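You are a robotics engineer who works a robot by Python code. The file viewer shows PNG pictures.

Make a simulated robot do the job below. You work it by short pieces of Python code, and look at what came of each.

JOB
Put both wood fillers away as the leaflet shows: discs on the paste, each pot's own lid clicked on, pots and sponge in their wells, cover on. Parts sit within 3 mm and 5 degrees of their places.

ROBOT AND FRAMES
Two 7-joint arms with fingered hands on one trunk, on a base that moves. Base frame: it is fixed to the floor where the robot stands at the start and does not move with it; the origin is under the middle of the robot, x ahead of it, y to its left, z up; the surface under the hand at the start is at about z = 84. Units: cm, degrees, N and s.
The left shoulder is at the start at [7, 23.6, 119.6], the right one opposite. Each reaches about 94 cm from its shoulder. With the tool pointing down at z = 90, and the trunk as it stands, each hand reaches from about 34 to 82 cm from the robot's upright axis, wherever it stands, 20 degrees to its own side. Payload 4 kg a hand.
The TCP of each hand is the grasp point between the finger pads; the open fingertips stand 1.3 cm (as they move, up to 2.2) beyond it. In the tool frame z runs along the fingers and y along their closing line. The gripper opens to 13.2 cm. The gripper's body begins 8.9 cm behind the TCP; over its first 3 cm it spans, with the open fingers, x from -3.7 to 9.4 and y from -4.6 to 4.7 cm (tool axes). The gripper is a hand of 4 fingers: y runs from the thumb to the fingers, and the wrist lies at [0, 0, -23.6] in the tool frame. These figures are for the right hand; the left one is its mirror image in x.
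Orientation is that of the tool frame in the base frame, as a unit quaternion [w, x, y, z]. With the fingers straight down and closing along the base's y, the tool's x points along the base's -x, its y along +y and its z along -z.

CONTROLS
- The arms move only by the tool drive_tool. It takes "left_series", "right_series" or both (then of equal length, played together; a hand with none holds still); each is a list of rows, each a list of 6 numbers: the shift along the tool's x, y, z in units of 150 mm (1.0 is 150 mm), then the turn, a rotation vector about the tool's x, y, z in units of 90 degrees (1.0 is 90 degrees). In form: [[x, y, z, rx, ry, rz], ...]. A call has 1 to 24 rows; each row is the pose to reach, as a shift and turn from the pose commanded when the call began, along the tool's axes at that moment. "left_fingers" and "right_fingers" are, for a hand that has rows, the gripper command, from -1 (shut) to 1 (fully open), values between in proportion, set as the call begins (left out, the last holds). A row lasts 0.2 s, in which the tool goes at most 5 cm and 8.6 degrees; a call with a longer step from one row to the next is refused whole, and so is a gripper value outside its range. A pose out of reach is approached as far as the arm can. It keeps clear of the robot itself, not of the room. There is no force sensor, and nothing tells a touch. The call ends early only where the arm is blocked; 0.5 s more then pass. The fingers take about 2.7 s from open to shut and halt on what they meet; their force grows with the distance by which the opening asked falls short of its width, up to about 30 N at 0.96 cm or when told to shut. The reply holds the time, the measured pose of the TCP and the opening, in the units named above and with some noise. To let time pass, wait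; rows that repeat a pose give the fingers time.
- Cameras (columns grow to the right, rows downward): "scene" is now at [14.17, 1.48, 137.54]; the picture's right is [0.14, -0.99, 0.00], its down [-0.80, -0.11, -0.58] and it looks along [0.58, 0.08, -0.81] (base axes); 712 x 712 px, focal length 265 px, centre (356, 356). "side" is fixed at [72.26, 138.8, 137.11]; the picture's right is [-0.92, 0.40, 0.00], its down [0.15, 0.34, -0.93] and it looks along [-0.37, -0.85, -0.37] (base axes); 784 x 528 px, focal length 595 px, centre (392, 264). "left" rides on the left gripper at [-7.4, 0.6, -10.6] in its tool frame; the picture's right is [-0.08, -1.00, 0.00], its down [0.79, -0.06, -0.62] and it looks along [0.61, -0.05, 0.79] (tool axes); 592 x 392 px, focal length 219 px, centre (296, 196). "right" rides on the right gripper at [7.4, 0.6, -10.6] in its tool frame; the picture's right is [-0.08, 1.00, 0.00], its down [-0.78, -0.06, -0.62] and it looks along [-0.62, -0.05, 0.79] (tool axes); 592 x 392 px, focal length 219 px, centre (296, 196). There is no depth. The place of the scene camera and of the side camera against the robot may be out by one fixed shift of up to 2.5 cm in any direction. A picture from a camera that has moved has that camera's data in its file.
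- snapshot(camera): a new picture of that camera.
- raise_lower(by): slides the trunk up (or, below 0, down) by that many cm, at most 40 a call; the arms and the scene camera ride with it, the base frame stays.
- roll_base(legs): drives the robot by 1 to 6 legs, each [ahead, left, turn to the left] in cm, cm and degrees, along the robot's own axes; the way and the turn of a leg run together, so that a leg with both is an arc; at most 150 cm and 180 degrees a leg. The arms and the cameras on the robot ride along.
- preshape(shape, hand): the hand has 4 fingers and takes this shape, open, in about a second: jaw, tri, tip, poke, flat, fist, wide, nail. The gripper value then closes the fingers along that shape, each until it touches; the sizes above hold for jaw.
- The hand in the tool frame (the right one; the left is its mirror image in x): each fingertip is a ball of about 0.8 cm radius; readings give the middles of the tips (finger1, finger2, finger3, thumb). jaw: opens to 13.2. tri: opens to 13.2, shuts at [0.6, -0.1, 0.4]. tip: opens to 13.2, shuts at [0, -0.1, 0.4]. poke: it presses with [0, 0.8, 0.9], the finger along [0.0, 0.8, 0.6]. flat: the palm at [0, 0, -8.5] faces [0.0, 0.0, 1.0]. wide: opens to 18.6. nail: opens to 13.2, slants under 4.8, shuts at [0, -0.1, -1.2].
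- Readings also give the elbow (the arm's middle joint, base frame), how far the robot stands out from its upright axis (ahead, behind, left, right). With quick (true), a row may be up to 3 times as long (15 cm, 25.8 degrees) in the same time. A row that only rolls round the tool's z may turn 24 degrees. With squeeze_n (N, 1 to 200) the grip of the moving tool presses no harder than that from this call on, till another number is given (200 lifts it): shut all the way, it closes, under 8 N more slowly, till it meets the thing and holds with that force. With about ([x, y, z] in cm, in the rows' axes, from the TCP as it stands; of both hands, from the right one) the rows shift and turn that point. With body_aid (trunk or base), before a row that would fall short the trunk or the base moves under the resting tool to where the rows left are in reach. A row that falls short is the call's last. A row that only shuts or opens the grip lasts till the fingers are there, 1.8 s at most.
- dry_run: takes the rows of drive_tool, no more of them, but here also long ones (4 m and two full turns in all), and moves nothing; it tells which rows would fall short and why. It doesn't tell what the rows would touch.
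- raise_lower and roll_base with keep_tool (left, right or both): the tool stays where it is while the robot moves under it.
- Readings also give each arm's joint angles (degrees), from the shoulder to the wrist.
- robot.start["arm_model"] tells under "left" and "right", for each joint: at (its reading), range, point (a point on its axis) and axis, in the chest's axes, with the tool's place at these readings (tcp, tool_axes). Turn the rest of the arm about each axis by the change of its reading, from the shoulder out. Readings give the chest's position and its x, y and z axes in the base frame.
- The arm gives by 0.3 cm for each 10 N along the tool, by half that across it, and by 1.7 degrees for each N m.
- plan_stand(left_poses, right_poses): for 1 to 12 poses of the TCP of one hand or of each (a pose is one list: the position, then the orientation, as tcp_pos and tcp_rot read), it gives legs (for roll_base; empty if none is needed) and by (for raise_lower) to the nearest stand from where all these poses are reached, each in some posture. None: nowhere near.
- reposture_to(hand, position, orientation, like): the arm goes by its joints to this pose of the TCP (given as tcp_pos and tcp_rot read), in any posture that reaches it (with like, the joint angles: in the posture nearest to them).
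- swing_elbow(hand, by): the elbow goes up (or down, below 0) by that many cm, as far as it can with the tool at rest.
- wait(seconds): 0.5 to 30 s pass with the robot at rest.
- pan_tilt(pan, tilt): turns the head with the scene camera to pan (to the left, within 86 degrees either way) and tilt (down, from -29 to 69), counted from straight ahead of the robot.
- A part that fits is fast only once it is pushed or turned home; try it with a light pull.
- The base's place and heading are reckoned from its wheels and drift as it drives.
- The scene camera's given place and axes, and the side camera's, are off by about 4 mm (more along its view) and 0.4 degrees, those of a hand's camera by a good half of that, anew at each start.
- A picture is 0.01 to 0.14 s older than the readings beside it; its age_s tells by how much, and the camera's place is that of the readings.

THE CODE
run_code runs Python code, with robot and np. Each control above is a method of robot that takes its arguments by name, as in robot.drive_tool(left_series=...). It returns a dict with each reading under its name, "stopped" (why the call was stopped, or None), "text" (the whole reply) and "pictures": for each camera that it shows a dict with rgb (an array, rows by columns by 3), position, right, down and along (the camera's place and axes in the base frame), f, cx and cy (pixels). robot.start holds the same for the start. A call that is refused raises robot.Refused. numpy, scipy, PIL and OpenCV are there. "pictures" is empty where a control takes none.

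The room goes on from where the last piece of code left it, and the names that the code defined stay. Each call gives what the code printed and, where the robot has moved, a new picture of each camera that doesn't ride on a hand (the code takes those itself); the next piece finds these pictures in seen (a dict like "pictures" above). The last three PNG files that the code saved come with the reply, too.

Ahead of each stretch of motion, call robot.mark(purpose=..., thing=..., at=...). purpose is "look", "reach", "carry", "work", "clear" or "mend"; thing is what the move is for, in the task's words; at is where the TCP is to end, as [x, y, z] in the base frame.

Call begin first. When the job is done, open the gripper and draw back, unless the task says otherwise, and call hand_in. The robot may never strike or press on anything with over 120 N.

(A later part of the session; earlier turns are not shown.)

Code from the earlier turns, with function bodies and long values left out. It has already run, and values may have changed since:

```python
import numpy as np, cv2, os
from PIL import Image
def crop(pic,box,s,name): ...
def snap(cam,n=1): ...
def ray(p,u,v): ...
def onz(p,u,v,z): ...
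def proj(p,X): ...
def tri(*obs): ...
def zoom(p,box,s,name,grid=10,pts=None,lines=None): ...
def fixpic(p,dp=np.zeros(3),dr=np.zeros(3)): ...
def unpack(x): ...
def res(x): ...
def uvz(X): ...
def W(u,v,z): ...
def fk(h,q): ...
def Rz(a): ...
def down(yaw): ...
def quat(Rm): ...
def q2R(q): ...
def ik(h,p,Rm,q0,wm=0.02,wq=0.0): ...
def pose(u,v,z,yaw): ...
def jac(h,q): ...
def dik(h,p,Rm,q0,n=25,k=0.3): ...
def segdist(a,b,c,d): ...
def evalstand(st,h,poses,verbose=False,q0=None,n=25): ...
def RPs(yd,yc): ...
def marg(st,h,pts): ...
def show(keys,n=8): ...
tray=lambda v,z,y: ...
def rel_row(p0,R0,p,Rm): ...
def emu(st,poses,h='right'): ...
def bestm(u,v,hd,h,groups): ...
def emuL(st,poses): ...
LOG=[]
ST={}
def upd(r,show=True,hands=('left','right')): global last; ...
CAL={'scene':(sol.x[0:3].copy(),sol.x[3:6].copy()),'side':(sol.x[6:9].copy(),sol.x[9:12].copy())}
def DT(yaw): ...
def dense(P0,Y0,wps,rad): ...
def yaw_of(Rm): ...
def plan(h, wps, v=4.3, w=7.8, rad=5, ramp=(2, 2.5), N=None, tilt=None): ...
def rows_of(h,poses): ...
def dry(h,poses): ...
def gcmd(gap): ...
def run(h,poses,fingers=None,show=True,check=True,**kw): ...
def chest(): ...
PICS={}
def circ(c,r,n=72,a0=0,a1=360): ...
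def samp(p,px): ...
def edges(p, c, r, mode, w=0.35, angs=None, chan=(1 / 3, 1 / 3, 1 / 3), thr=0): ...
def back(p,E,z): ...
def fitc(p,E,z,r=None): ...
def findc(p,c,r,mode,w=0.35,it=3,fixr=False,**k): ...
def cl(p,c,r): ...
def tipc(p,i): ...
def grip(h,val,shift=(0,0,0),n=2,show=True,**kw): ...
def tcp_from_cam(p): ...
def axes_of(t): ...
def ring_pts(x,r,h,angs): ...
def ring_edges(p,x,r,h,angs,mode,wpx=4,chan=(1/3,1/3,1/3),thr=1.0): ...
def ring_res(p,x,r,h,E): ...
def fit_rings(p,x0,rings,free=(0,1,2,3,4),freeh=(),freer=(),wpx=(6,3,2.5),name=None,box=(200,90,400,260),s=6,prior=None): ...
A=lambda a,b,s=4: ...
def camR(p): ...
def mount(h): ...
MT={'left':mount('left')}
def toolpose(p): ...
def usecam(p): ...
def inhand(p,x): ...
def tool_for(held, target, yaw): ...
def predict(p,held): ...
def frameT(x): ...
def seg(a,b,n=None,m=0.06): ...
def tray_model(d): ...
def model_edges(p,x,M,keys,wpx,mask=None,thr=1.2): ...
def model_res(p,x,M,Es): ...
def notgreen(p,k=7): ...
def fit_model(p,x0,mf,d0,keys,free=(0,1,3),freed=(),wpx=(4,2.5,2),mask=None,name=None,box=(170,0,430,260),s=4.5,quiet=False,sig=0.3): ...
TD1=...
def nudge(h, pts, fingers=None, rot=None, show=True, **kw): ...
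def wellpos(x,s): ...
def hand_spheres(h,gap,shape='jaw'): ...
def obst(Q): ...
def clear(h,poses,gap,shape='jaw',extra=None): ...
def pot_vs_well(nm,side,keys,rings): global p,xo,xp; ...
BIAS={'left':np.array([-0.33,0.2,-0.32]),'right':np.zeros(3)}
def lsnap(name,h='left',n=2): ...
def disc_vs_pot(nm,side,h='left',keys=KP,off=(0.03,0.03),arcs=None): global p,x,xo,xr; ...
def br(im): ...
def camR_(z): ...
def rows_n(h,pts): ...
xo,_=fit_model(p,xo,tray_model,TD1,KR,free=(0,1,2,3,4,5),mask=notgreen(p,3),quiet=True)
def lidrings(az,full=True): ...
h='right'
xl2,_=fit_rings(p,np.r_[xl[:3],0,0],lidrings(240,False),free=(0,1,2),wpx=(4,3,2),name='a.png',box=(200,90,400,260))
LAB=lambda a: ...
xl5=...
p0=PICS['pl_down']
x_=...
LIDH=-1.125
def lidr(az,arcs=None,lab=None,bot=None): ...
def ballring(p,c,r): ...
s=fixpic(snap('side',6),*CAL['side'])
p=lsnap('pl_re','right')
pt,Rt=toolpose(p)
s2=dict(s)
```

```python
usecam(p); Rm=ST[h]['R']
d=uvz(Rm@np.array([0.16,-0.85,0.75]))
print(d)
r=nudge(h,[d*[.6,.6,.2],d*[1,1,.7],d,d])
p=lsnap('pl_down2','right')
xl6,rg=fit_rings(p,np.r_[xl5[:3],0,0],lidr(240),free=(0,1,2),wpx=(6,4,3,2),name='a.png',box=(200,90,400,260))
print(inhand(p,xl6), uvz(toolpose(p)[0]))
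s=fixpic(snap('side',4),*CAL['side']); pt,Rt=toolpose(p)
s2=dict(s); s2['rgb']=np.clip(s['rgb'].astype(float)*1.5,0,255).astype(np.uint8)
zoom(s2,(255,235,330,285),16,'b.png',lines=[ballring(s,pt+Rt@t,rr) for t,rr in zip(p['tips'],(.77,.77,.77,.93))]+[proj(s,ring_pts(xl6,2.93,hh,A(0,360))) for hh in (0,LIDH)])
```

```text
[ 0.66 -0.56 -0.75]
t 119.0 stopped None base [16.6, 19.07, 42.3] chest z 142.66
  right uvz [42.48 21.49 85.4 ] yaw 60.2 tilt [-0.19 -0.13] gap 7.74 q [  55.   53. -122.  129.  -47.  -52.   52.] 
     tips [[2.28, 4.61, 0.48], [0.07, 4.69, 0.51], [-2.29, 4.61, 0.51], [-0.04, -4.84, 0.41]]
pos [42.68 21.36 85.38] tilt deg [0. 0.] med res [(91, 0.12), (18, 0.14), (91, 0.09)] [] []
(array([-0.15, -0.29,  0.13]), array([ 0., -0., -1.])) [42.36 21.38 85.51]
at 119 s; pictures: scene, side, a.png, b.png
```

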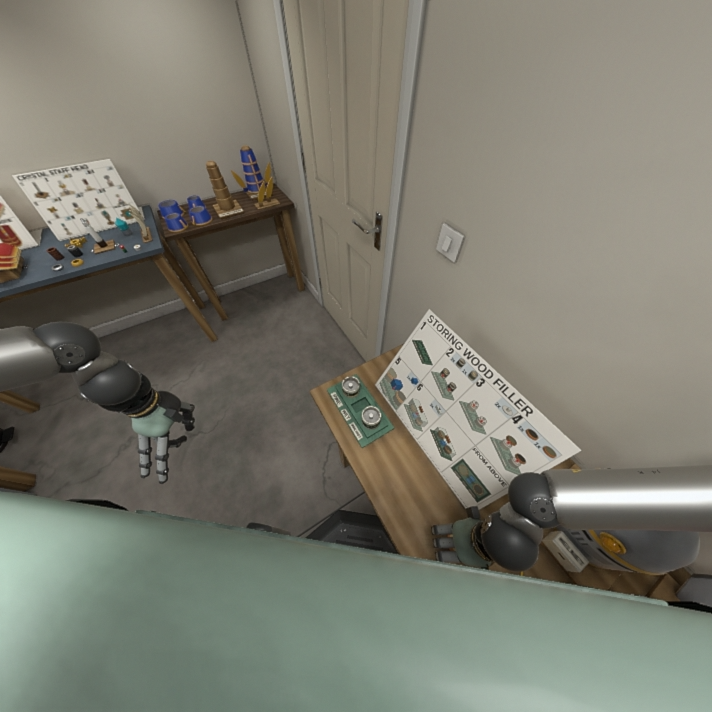

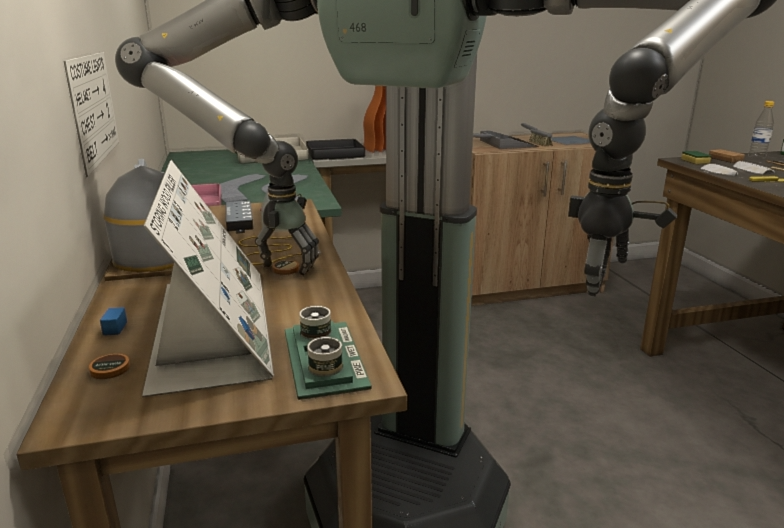

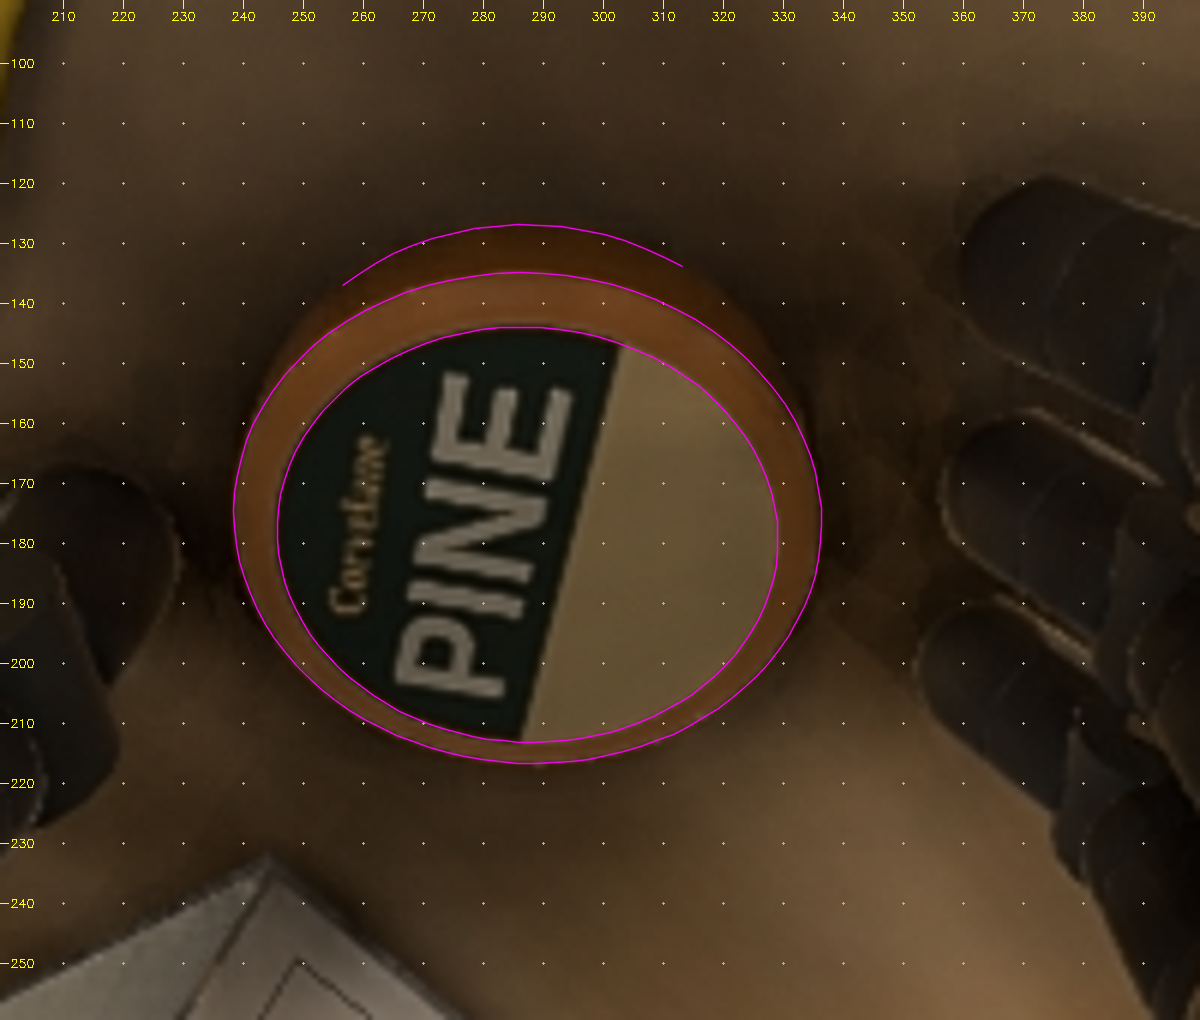

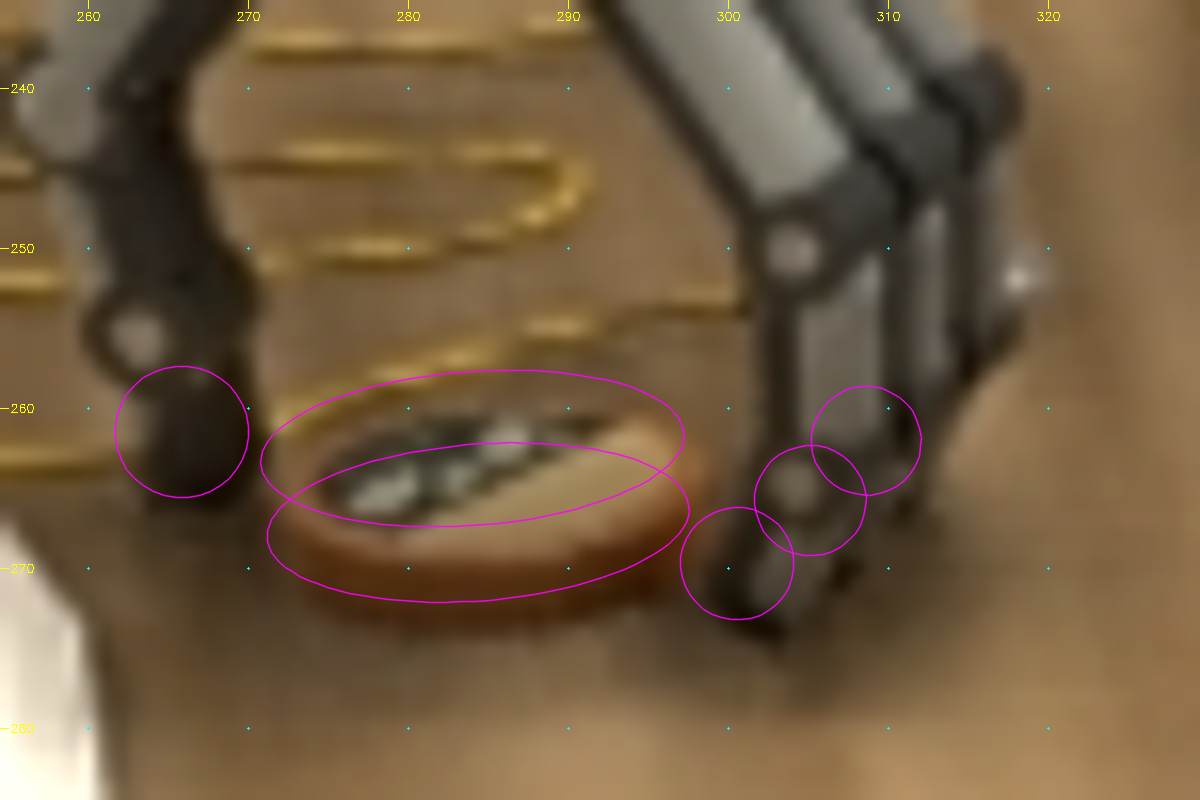

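```python
usecam(p); d=uvz(ST[h]['R']@np.array([-0.1,-0.15,0.1]))
r=grip(h,-1,tuple(d),n=10,squeeze_n=6)
p=lsnap('pl_shut2','right')
ARC=lambda az:np.r_[A(-60,25),A(150,240)]+az
xl7,rg=fit_rings(p,np.r_[xl6[:3],0,0],lidr(240,ARC(240)),free=(0,1,2,3,4),wpx=(6,4,3,2),name='a.png',box=(200,90,400,260))
print(inhand(p,xl7), uvz(toolpose(p)[0]))
```

```text
t 121.4 stopped None base [16.6, 19.07, 42.3] chest z 142.66
  right uvz [42.75 21.55 85.44] yaw 60.2 tilt [-0.16  0.03] gap 4.85 q [  55.   53. -122.  129.  -47.  -52.   52.] 
     tips [[2.25, 2.48, 0.47], [-0.01, 3.39, 0.49], [-2.3, 2.67, 0.48], [-0.07, -3.7, 0.38]]
pos [42.61 21.37 85.19] tilt deg [-0.27  0.38] med res [(45, 0.18), (18, 0.18), (89, 0.11)] [] []
(array([-0.02, -0.14,  0.11]), array([-0.  ,  0.01, -1.  ])) [42.48 21.42 85.31]
at 121 s; pictures: scene, side, a.png
```

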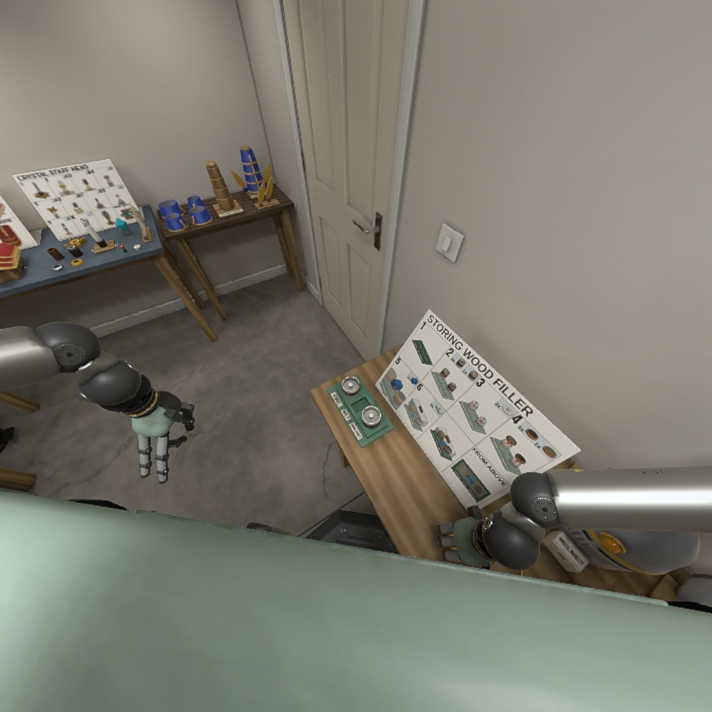

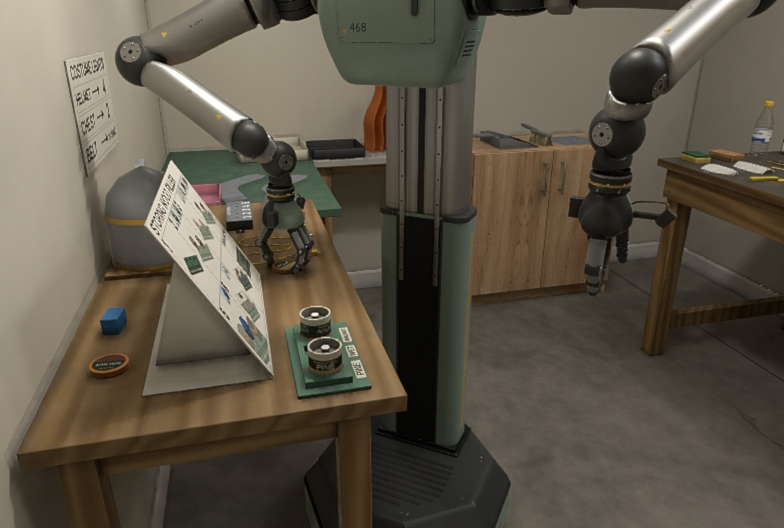

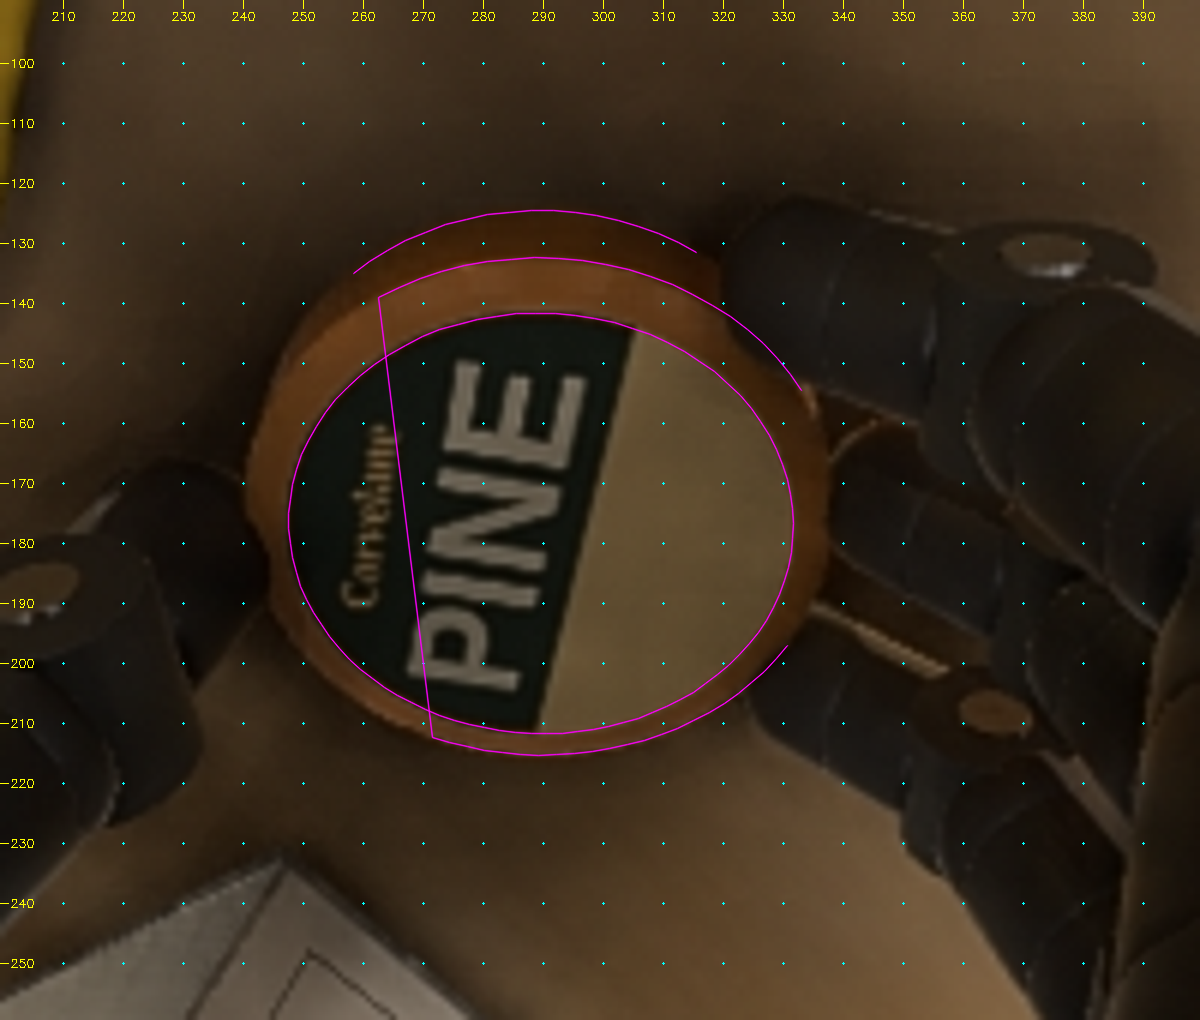

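```python
robot.mark(purpose='carry',thing='pine lid',at=list(W(40.85,67.8,90.4)))
held=inhand(p,xl7)
r=nudge(h,[(0,0,0.3),(0,0,0.9),(0,0,1.6),(0,0,2.2)])
p=lsnap('pl_lift2','right')
ARC=lambda az:np.r_[A(-25,60),A(140,230)]+az
xl8,rg=fit_rings(p,predict(p,held),lidr(240,ARC(240),bot=A(-25,45)+240),free=(0,1,2,3,4),wpx=(6,4,3,2),name='a.png',box=(200,90,400,260))
print(inhand(p,xl8), uvz(toolpose(p)[0]))
```

```text
t 122.5 stopped None base [16.6, 19.07, 42.3] chest z 142.66
  right uvz [42.9  21.42 87.46] yaw 60.2 tilt [-0.09 -0.06] gap 4.75 q [  57.   54. -121.  133.  -52.  -52.   57.] 
     tips [[2.25, 2.48, 0.47], [-0.06, 3.41, 0.6], [-2.28, 2.62, 0.46], [-0.07, -3.7, 0.38]]
pos [42.74 21.29 87.33] tilt deg [-0.43  0.52] med res [(39, 0.22), (18, 0.16), (91, 0.18)] [] []
(array([-0.  , -0.16,  0.1 ]), array([-0.  ,  0.01, -1.  ])) [42.6  21.36 87.43]
at 123 s; pictures: scene, side, a.png
```

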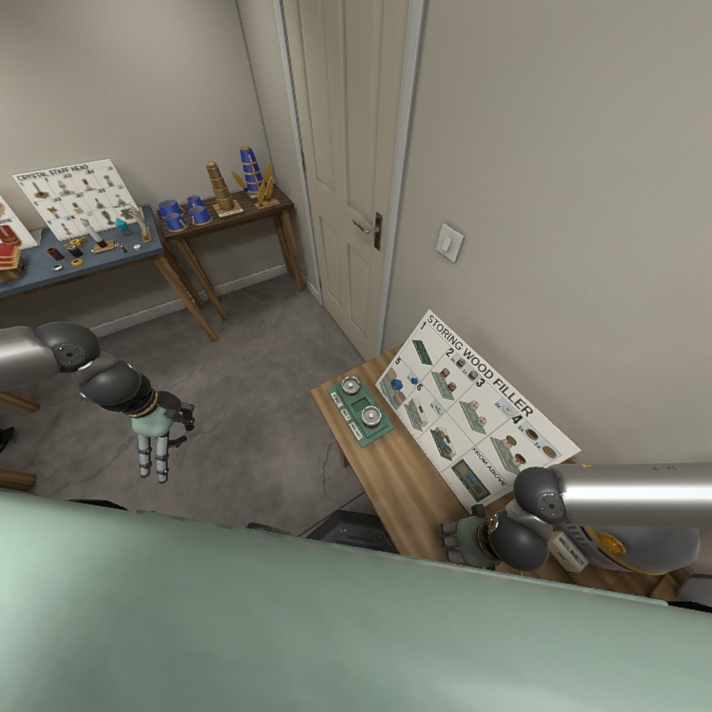

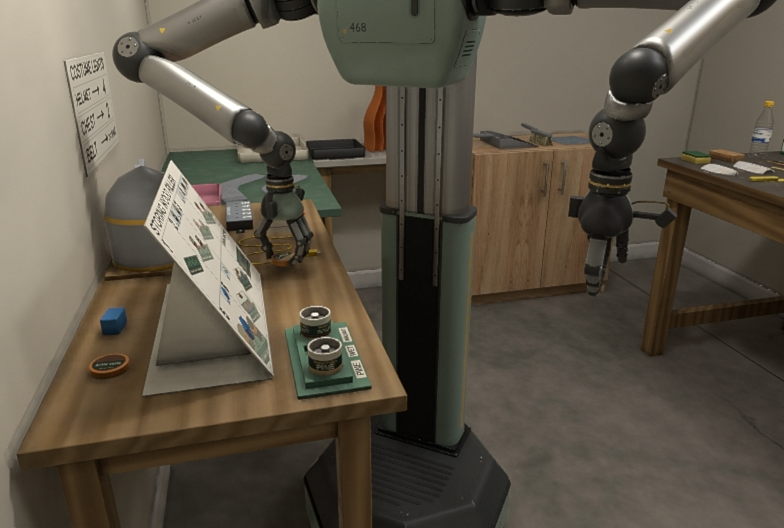

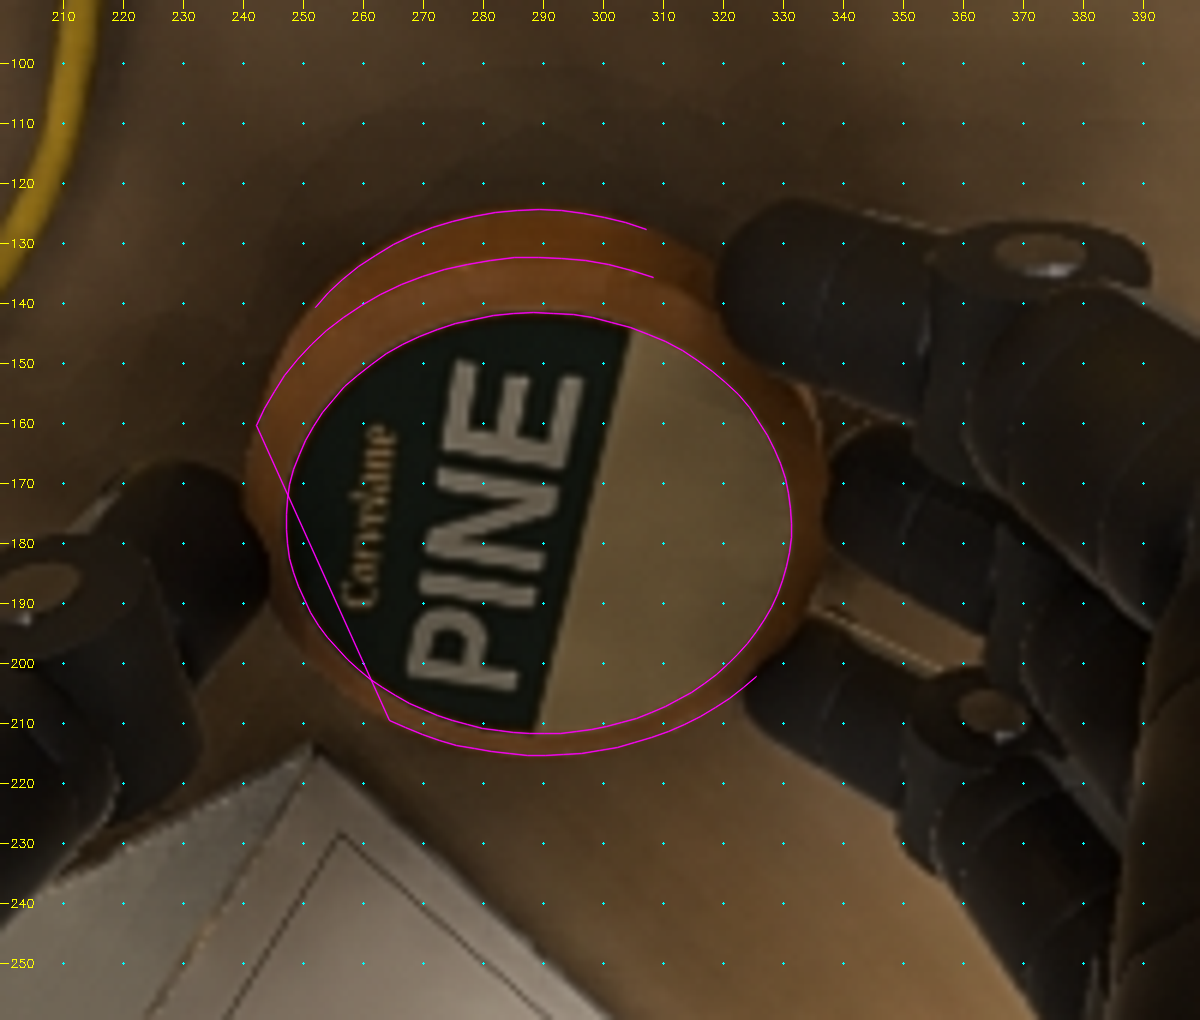

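```python
held=inhand(p,xl8); heldP=held
usecam(p)
tp,wt=tool_for((held[0]+[-0.08,0,0.12],np.array([0,0,-1.])),(40.85,67.8,92.1),90)
print(tp,wt)
pl=plan(h,[(42.3,24,93.0,62),(40.6,45,94.5,80),(tp[0],tp[1]-2,94.3,90),(*tp,90)],v=3.6,rad=4,ramp=(3,4))
print(len(pl),dry(h,pl)); clear(h,pl,4.8)
```

```text
[40.69 67.72 92.32] [0. 0. 0.]
18 every row is in reach
{'leaflet': (4.3, 0, 4), 'prop': (14.0, 4, 16), 'wall': (9.4, 3, 23), 'helmet': (16.4, 0, 26), 'plate': (20.4, 0, 23)} min joint margin 5
at 123 s; pictures: scene, side
```

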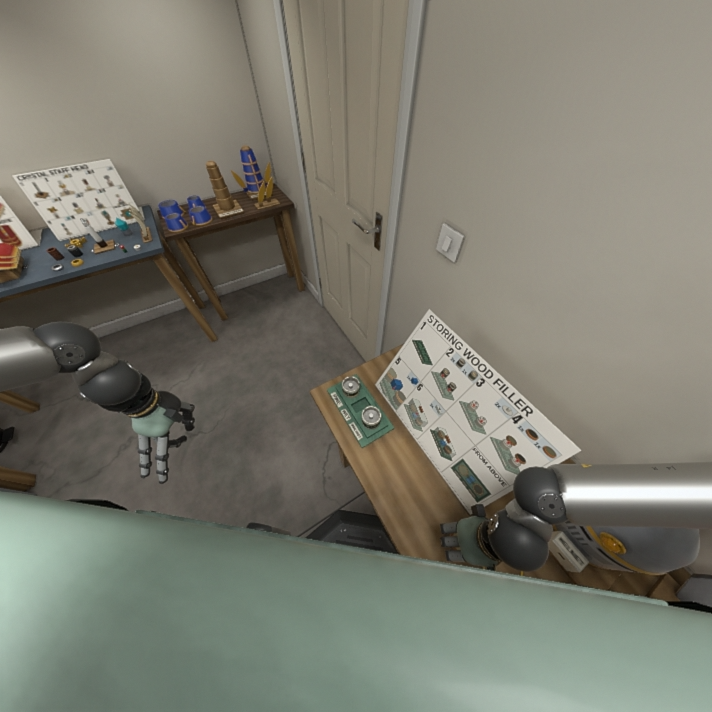

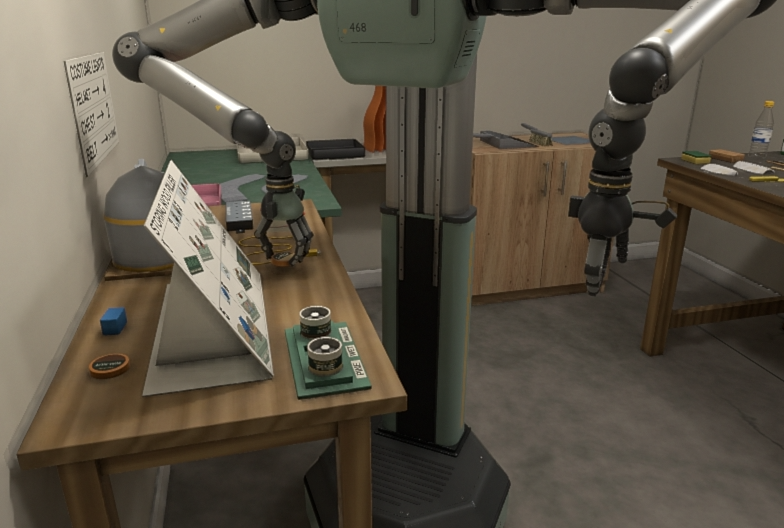

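```python
S_open=fixpic(snap('side',8),*CAL['side'])
r=run(h,pl)
p=lsnap('pl_over','right')
xl9,rg=fit_rings(p,predict(p,held),lidr(270,ARC(270),bot=A(-25,45)+270),free=(0,1,2,3,4),wpx=(6,4,3,2),name='a.png',box=(200,60,400,260))
print(inhand(p,xl9), uvz(toolpose(p)[0]))
s=fixpic(snap('side',6),*CAL['side']); zoom(s,(280,290,370,390),11,'b.png')
Image.fromarray(p['rgb']).resize((1184,784),Image.BICUBIC).save('c.png')
```

```text
t 126.8 stopped None base [16.6, 19.07, 42.3] chest z 142.4
  right uvz [40.99 67.94 92.45] yaw 90.0 tilt [0. 0.] gap 4.75 q [  80.  -10. -114.   57.  -66.    3.   31.] 
     tips [[2.25, 2.48, 0.47], [-0.06, 3.41, 0.6], [-2.28, 2.62, 0.46], [-0.07, -3.7, 0.38]]
pos [40.95 67.79 92.2 ] tilt deg [-0.88  0.56] med res [(45, 0.24), (18, 0.17), (91, 0.07)] [] []
(array([-0.01, -0.15,  0.11]), array([-0.01,  0.01, -1.  ])) [40.79 67.78 92.3 ]
at 127 s; pictures: scene, side, a.png, b.png, c.png
```

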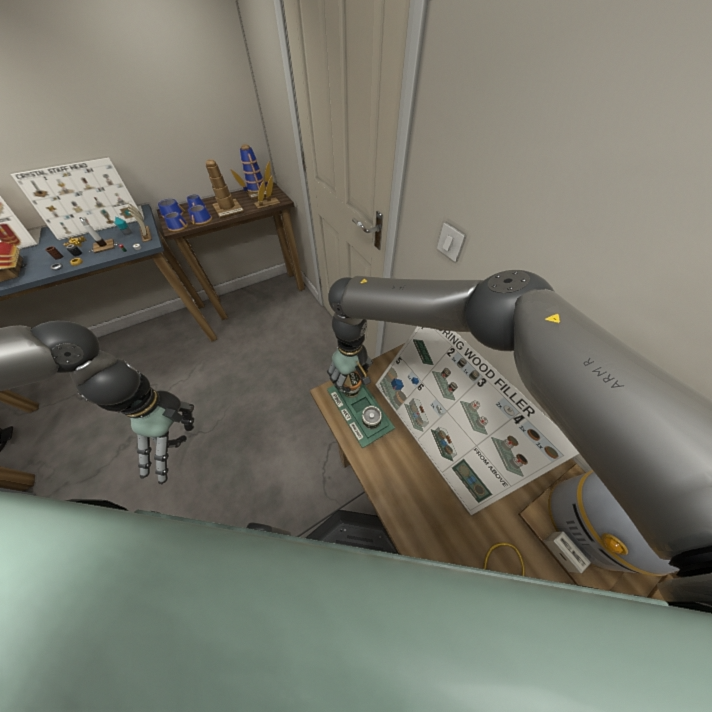

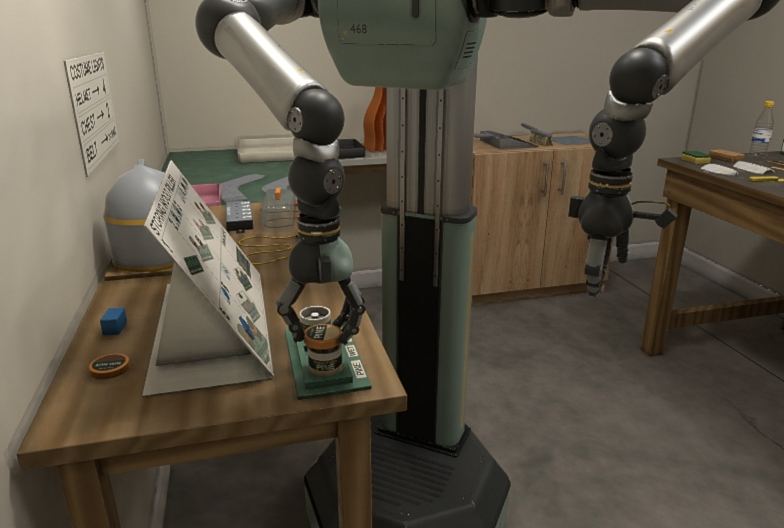

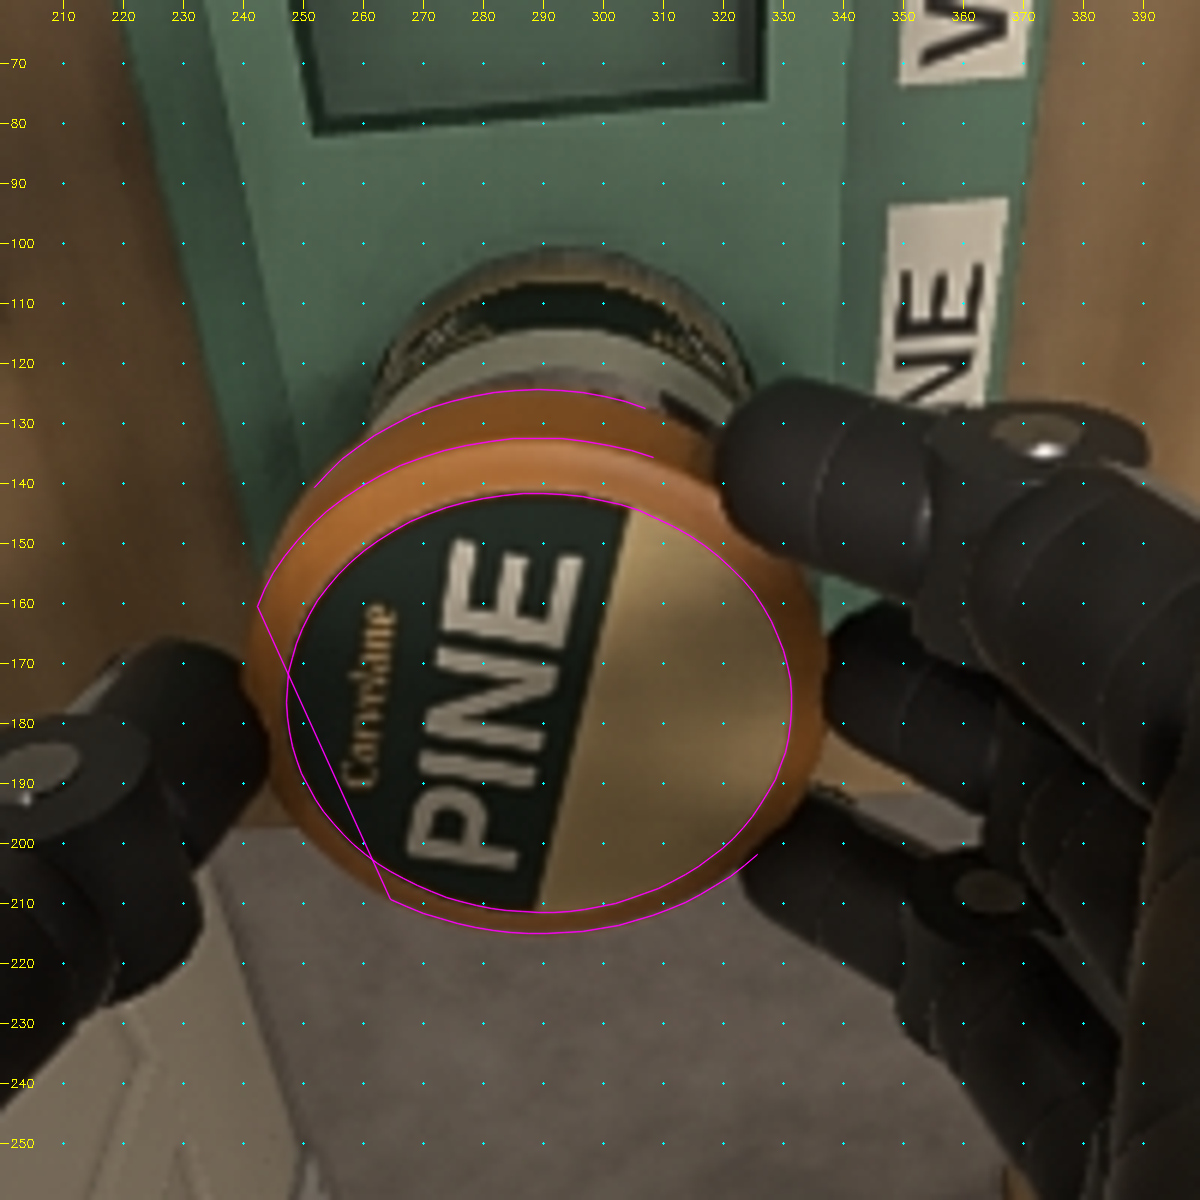

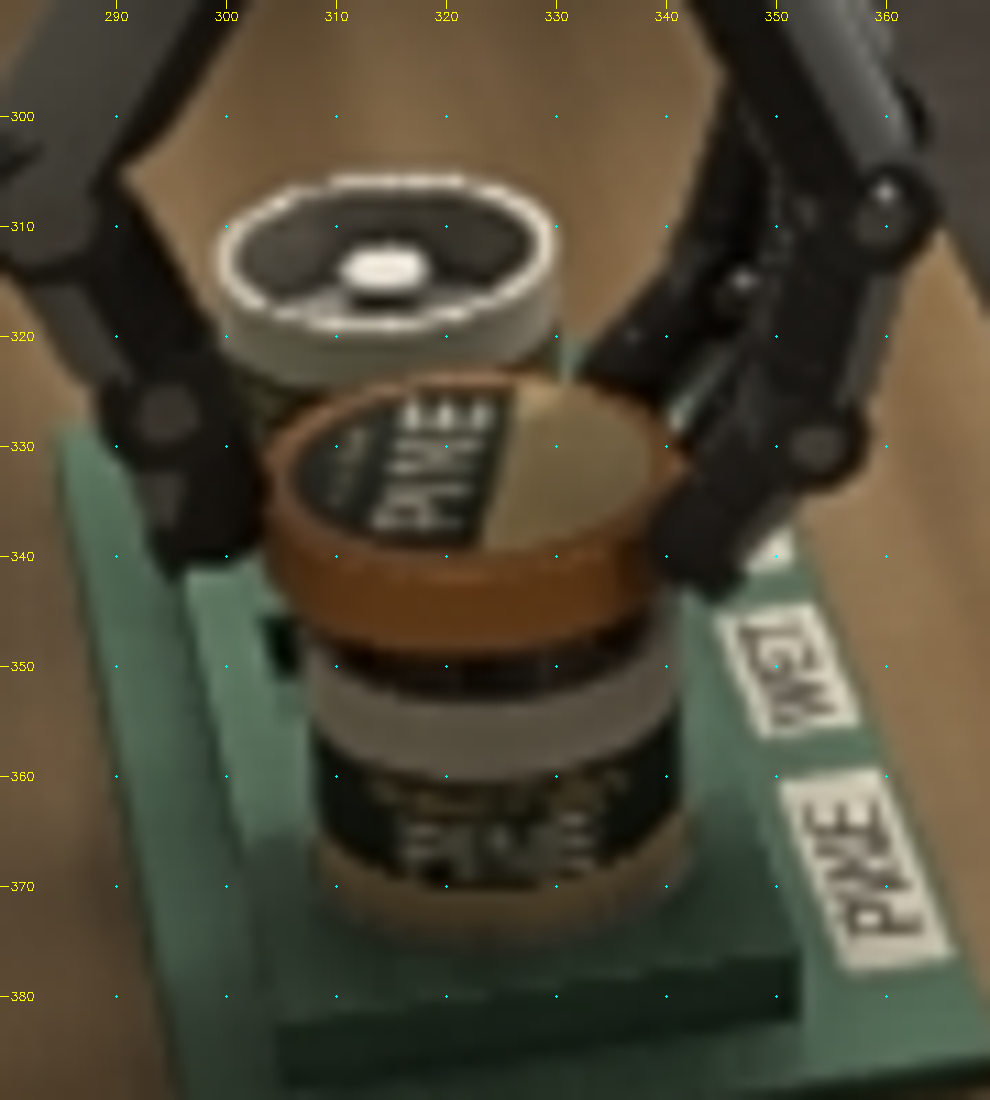

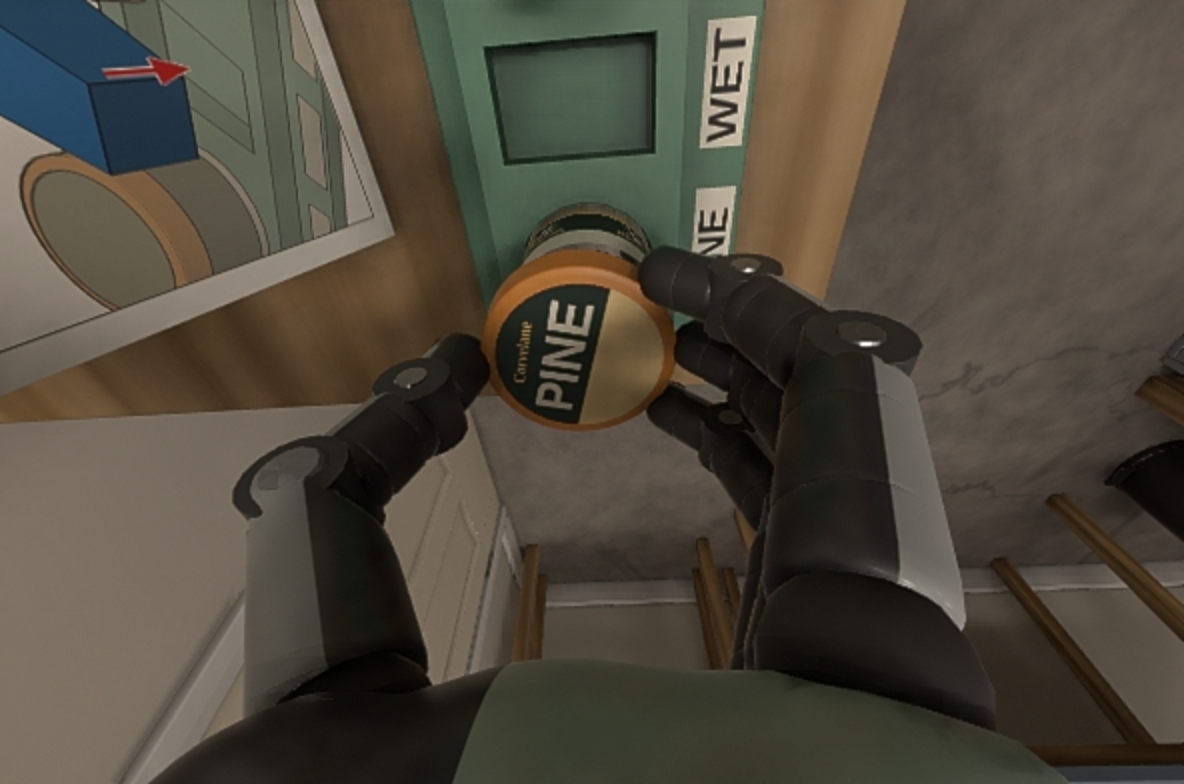

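```python
p=PICS['pl_over']
KRP=['B+u','B-u','S-v','S+u','S+v','S-u']
xo,_=fit_model(p,xo,tray_model,TD1,KRP,free=(0,1,2,3,4,5),mask=notgreen(p,3),name='a.png',box=(200,0,400,200),s=5)
wpz=wellpos(xo,1); print('well',wpz)
PR=[dict(r=2.62,h=0,a=A(245,290),m='rise',chan=(-1,1.6,-0.6)),dict(r=2.63,h=-1.203,a=A(228,312),m='fall')]
xr,_=fit_rings(p,np.r_[wpz+[0,0,3.74],xo[4:6]],PR[1:],free=(0,1),wpx=(4,3,2),name='b.png',box=(240,80,350,160),s=10)
print('pot-lid (hand)',xr[:3]-predict(p,held)[:3], xr[:3]-xl9[:3])
# side camera
S1=s
PS=[dict(r=2.62,h=0,a=A(25,140),m='rise'),dict(r=2.63,h=-1.203,a=A(15,150),m='fall')]
xs0,_=fit_rings(S_open,np.r_[40.85,67.8,89.8,0,0],[dict(r=2.40,h=0,a=A(0,360),m='rise'),dict(r=2.62,h=0,a=A(0,360),m='fall'),PS[1]],free=(0,2),wpx=(4,2.5,1.5),name='c.png',box=(290,320,360,385),s=14)
```

```text
pose [40.7  61.87 85.96] yaw,tilt [-0.25  0.1  -0.39] dims  {'B+u': (25, 0.04, 0.08), 'B-u': (21, 0.1, 0.14), 'S-v': (14, -0.08, 0.1), 'S+u': (10, -0.05, 0.06), 'S+v': (14, -0.1, 0.1), 'S-u': (10, -0.05, 0.06)}
well [40.72 67.71 86.  ]
pos [40.76 67.76 89.74] tilt deg [ 0.1  -0.39] med res [(22, 0.07)] [] []
pot-lid (hand) [-0.19 -0.03 -2.47] [-0.19 -0.03 -2.46]
pos [40.45 67.8  89.74] tilt deg [0. 0.] med res [(91, 0.59), (91, 0.25), (34, 0.15)] [] []
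at 127 s; pictures: a.png, b.png, c.png
```

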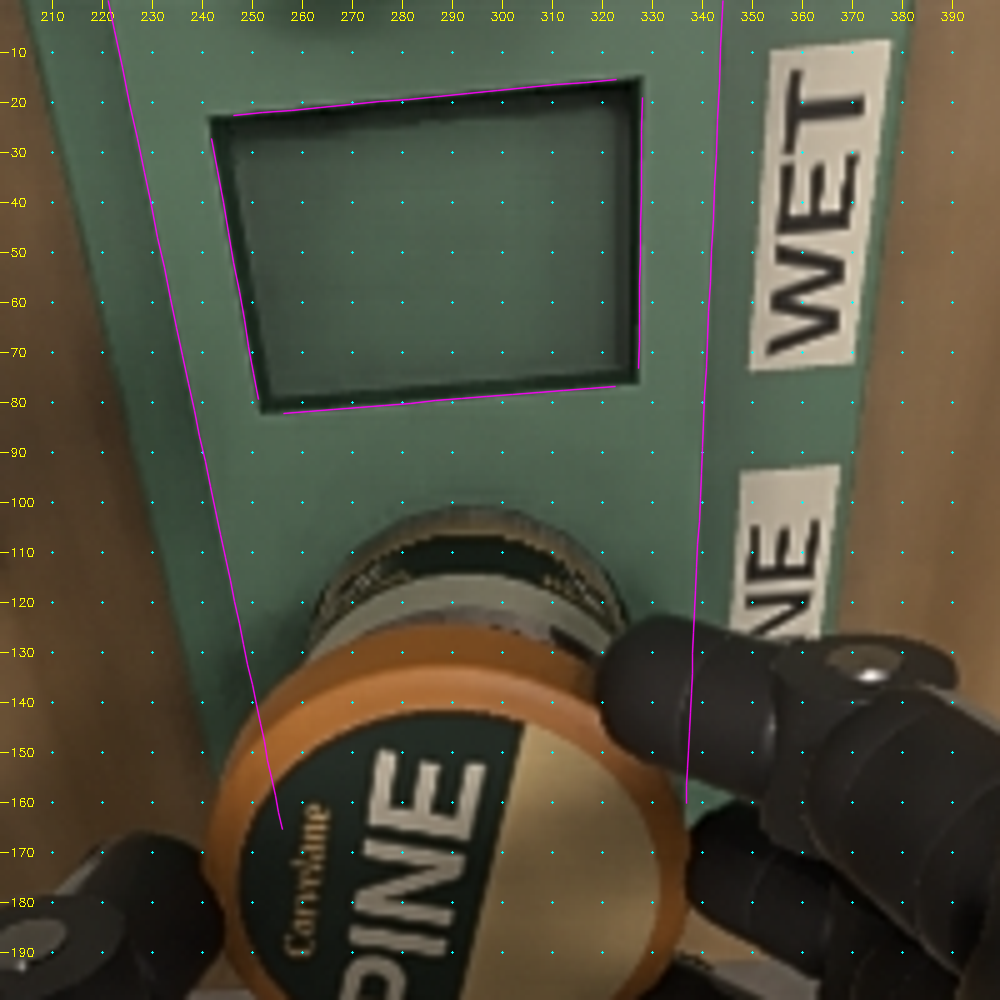

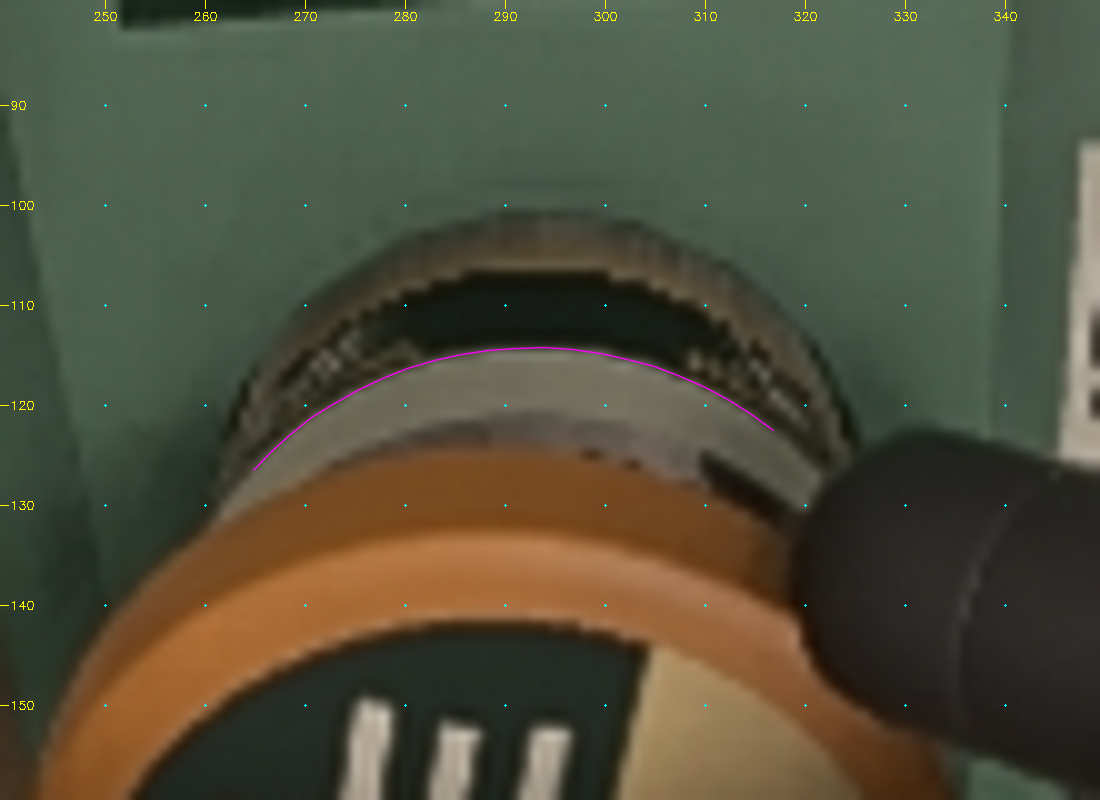

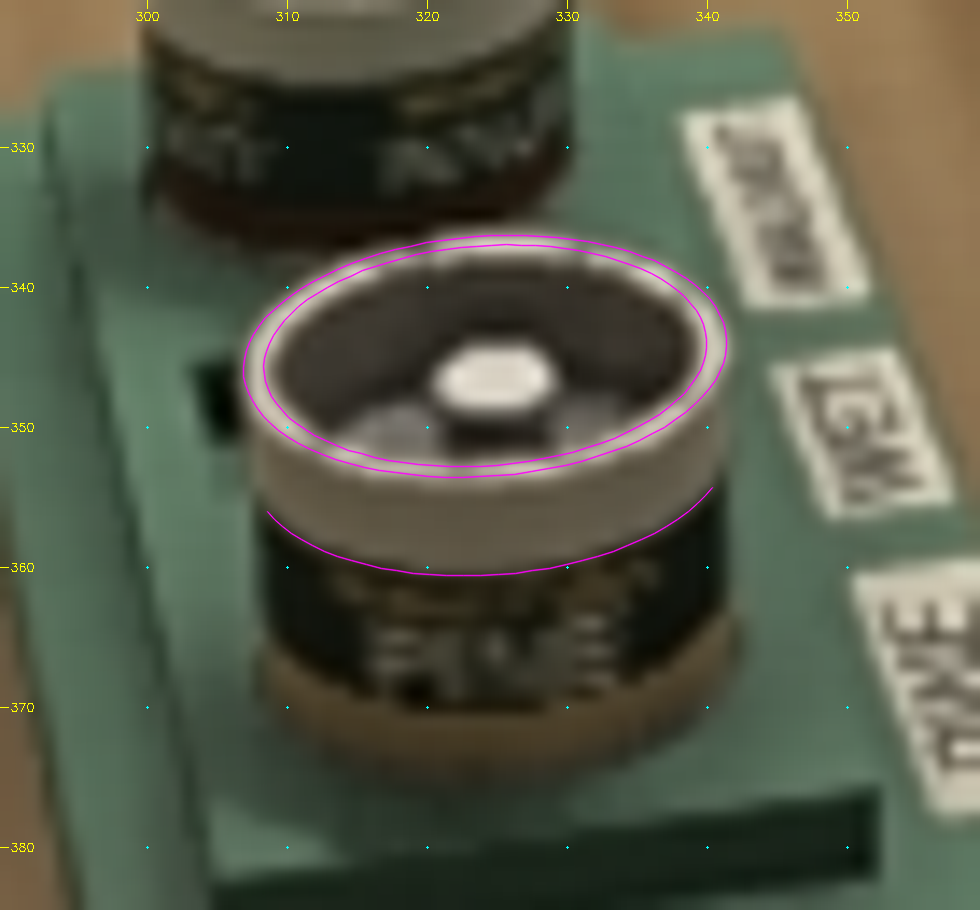

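```python
def side_lid(s,x0,name=None,box=(290,310,360,375)):
    rings=[dict(r=2.483,h=0.13,a=A(0,360),m='rise',chan=(1,-0.8,-0.6)),dict(r=2.93,h=LIDH,a=A(45,120),m='fall',chan=(1,-0.5,-0.5)),dict(r=2.93,h=0,a=A(215,315),m='fall',chan=(1,-0.8,-0.6))]
    x,rg=fit_rings(s,x0,rings,free=(0,2),freer=(0,),wpx=(4,2.5,1.5),name=name,box=box,s=14)
    return x
def combine(dh,ph,xh,ds,ps,xs):
    # dh, ds: pot-lid as seen by hand and side camera; each is unsure along its own ray through the lid
    a=uvz(W(*xh[:3])-ph['position']); a/=np.linalg.norm(a); b=uvz(W(*xs[:3])-ps['position']); b/=np.linalg.norm(b)
    t,res,_,_=np.linalg.lstsq(np.c_[a,-b],ds-dh,rcond=None)
    print('along hand ray %.2f'%t[0],'hand',dh+a*t[0],'side',ds+b*t[1]); return (dh+a*t[0]+ds+b*t[1])/2
xsl=side_lid(S1,np.r_[40.65,67.83,92.2,0,0],'a.png')
dd=combine(xr[:3]-xl9[:3],p,xl9,xs0[:3]-xsl[:3],S1,xsl); print(dd)
x_,rg=fit_rings(S1,xs0,[dict(r=2.63,h=-1.203,a=A(15,150),m='fall')],free=(0,2),wpx=(2.5,1.5))
x_,rg=fit_rings(S_open,xs0,[dict(r=2.63,h=-1.203,a=A(15,150),m='fall')],free=(0,2),wpx=(2.5,1.5))
```

```text
pos [40.47 67.83 91.84] tilt deg [0. 0.] med res [(89, 0.36), (19, 0.11), (22, 0.77)] [] [('r', 0, np.float64(2.29))]
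along hand ray -0.31 hand [-0.21 -0.2  -2.2 ] side [-0.05 -0.22 -2.2 ]
[-0.13 -0.21 -2.2 ]
pos [40.43 67.8  89.78] tilt deg [0. 0.] med res [(34, 0.11)] [] []
pos [40.43 67.8  89.77] tilt deg [0. 0.] med res [(34, 0.1)] [] []
at 127 s; pictures: a.png
```

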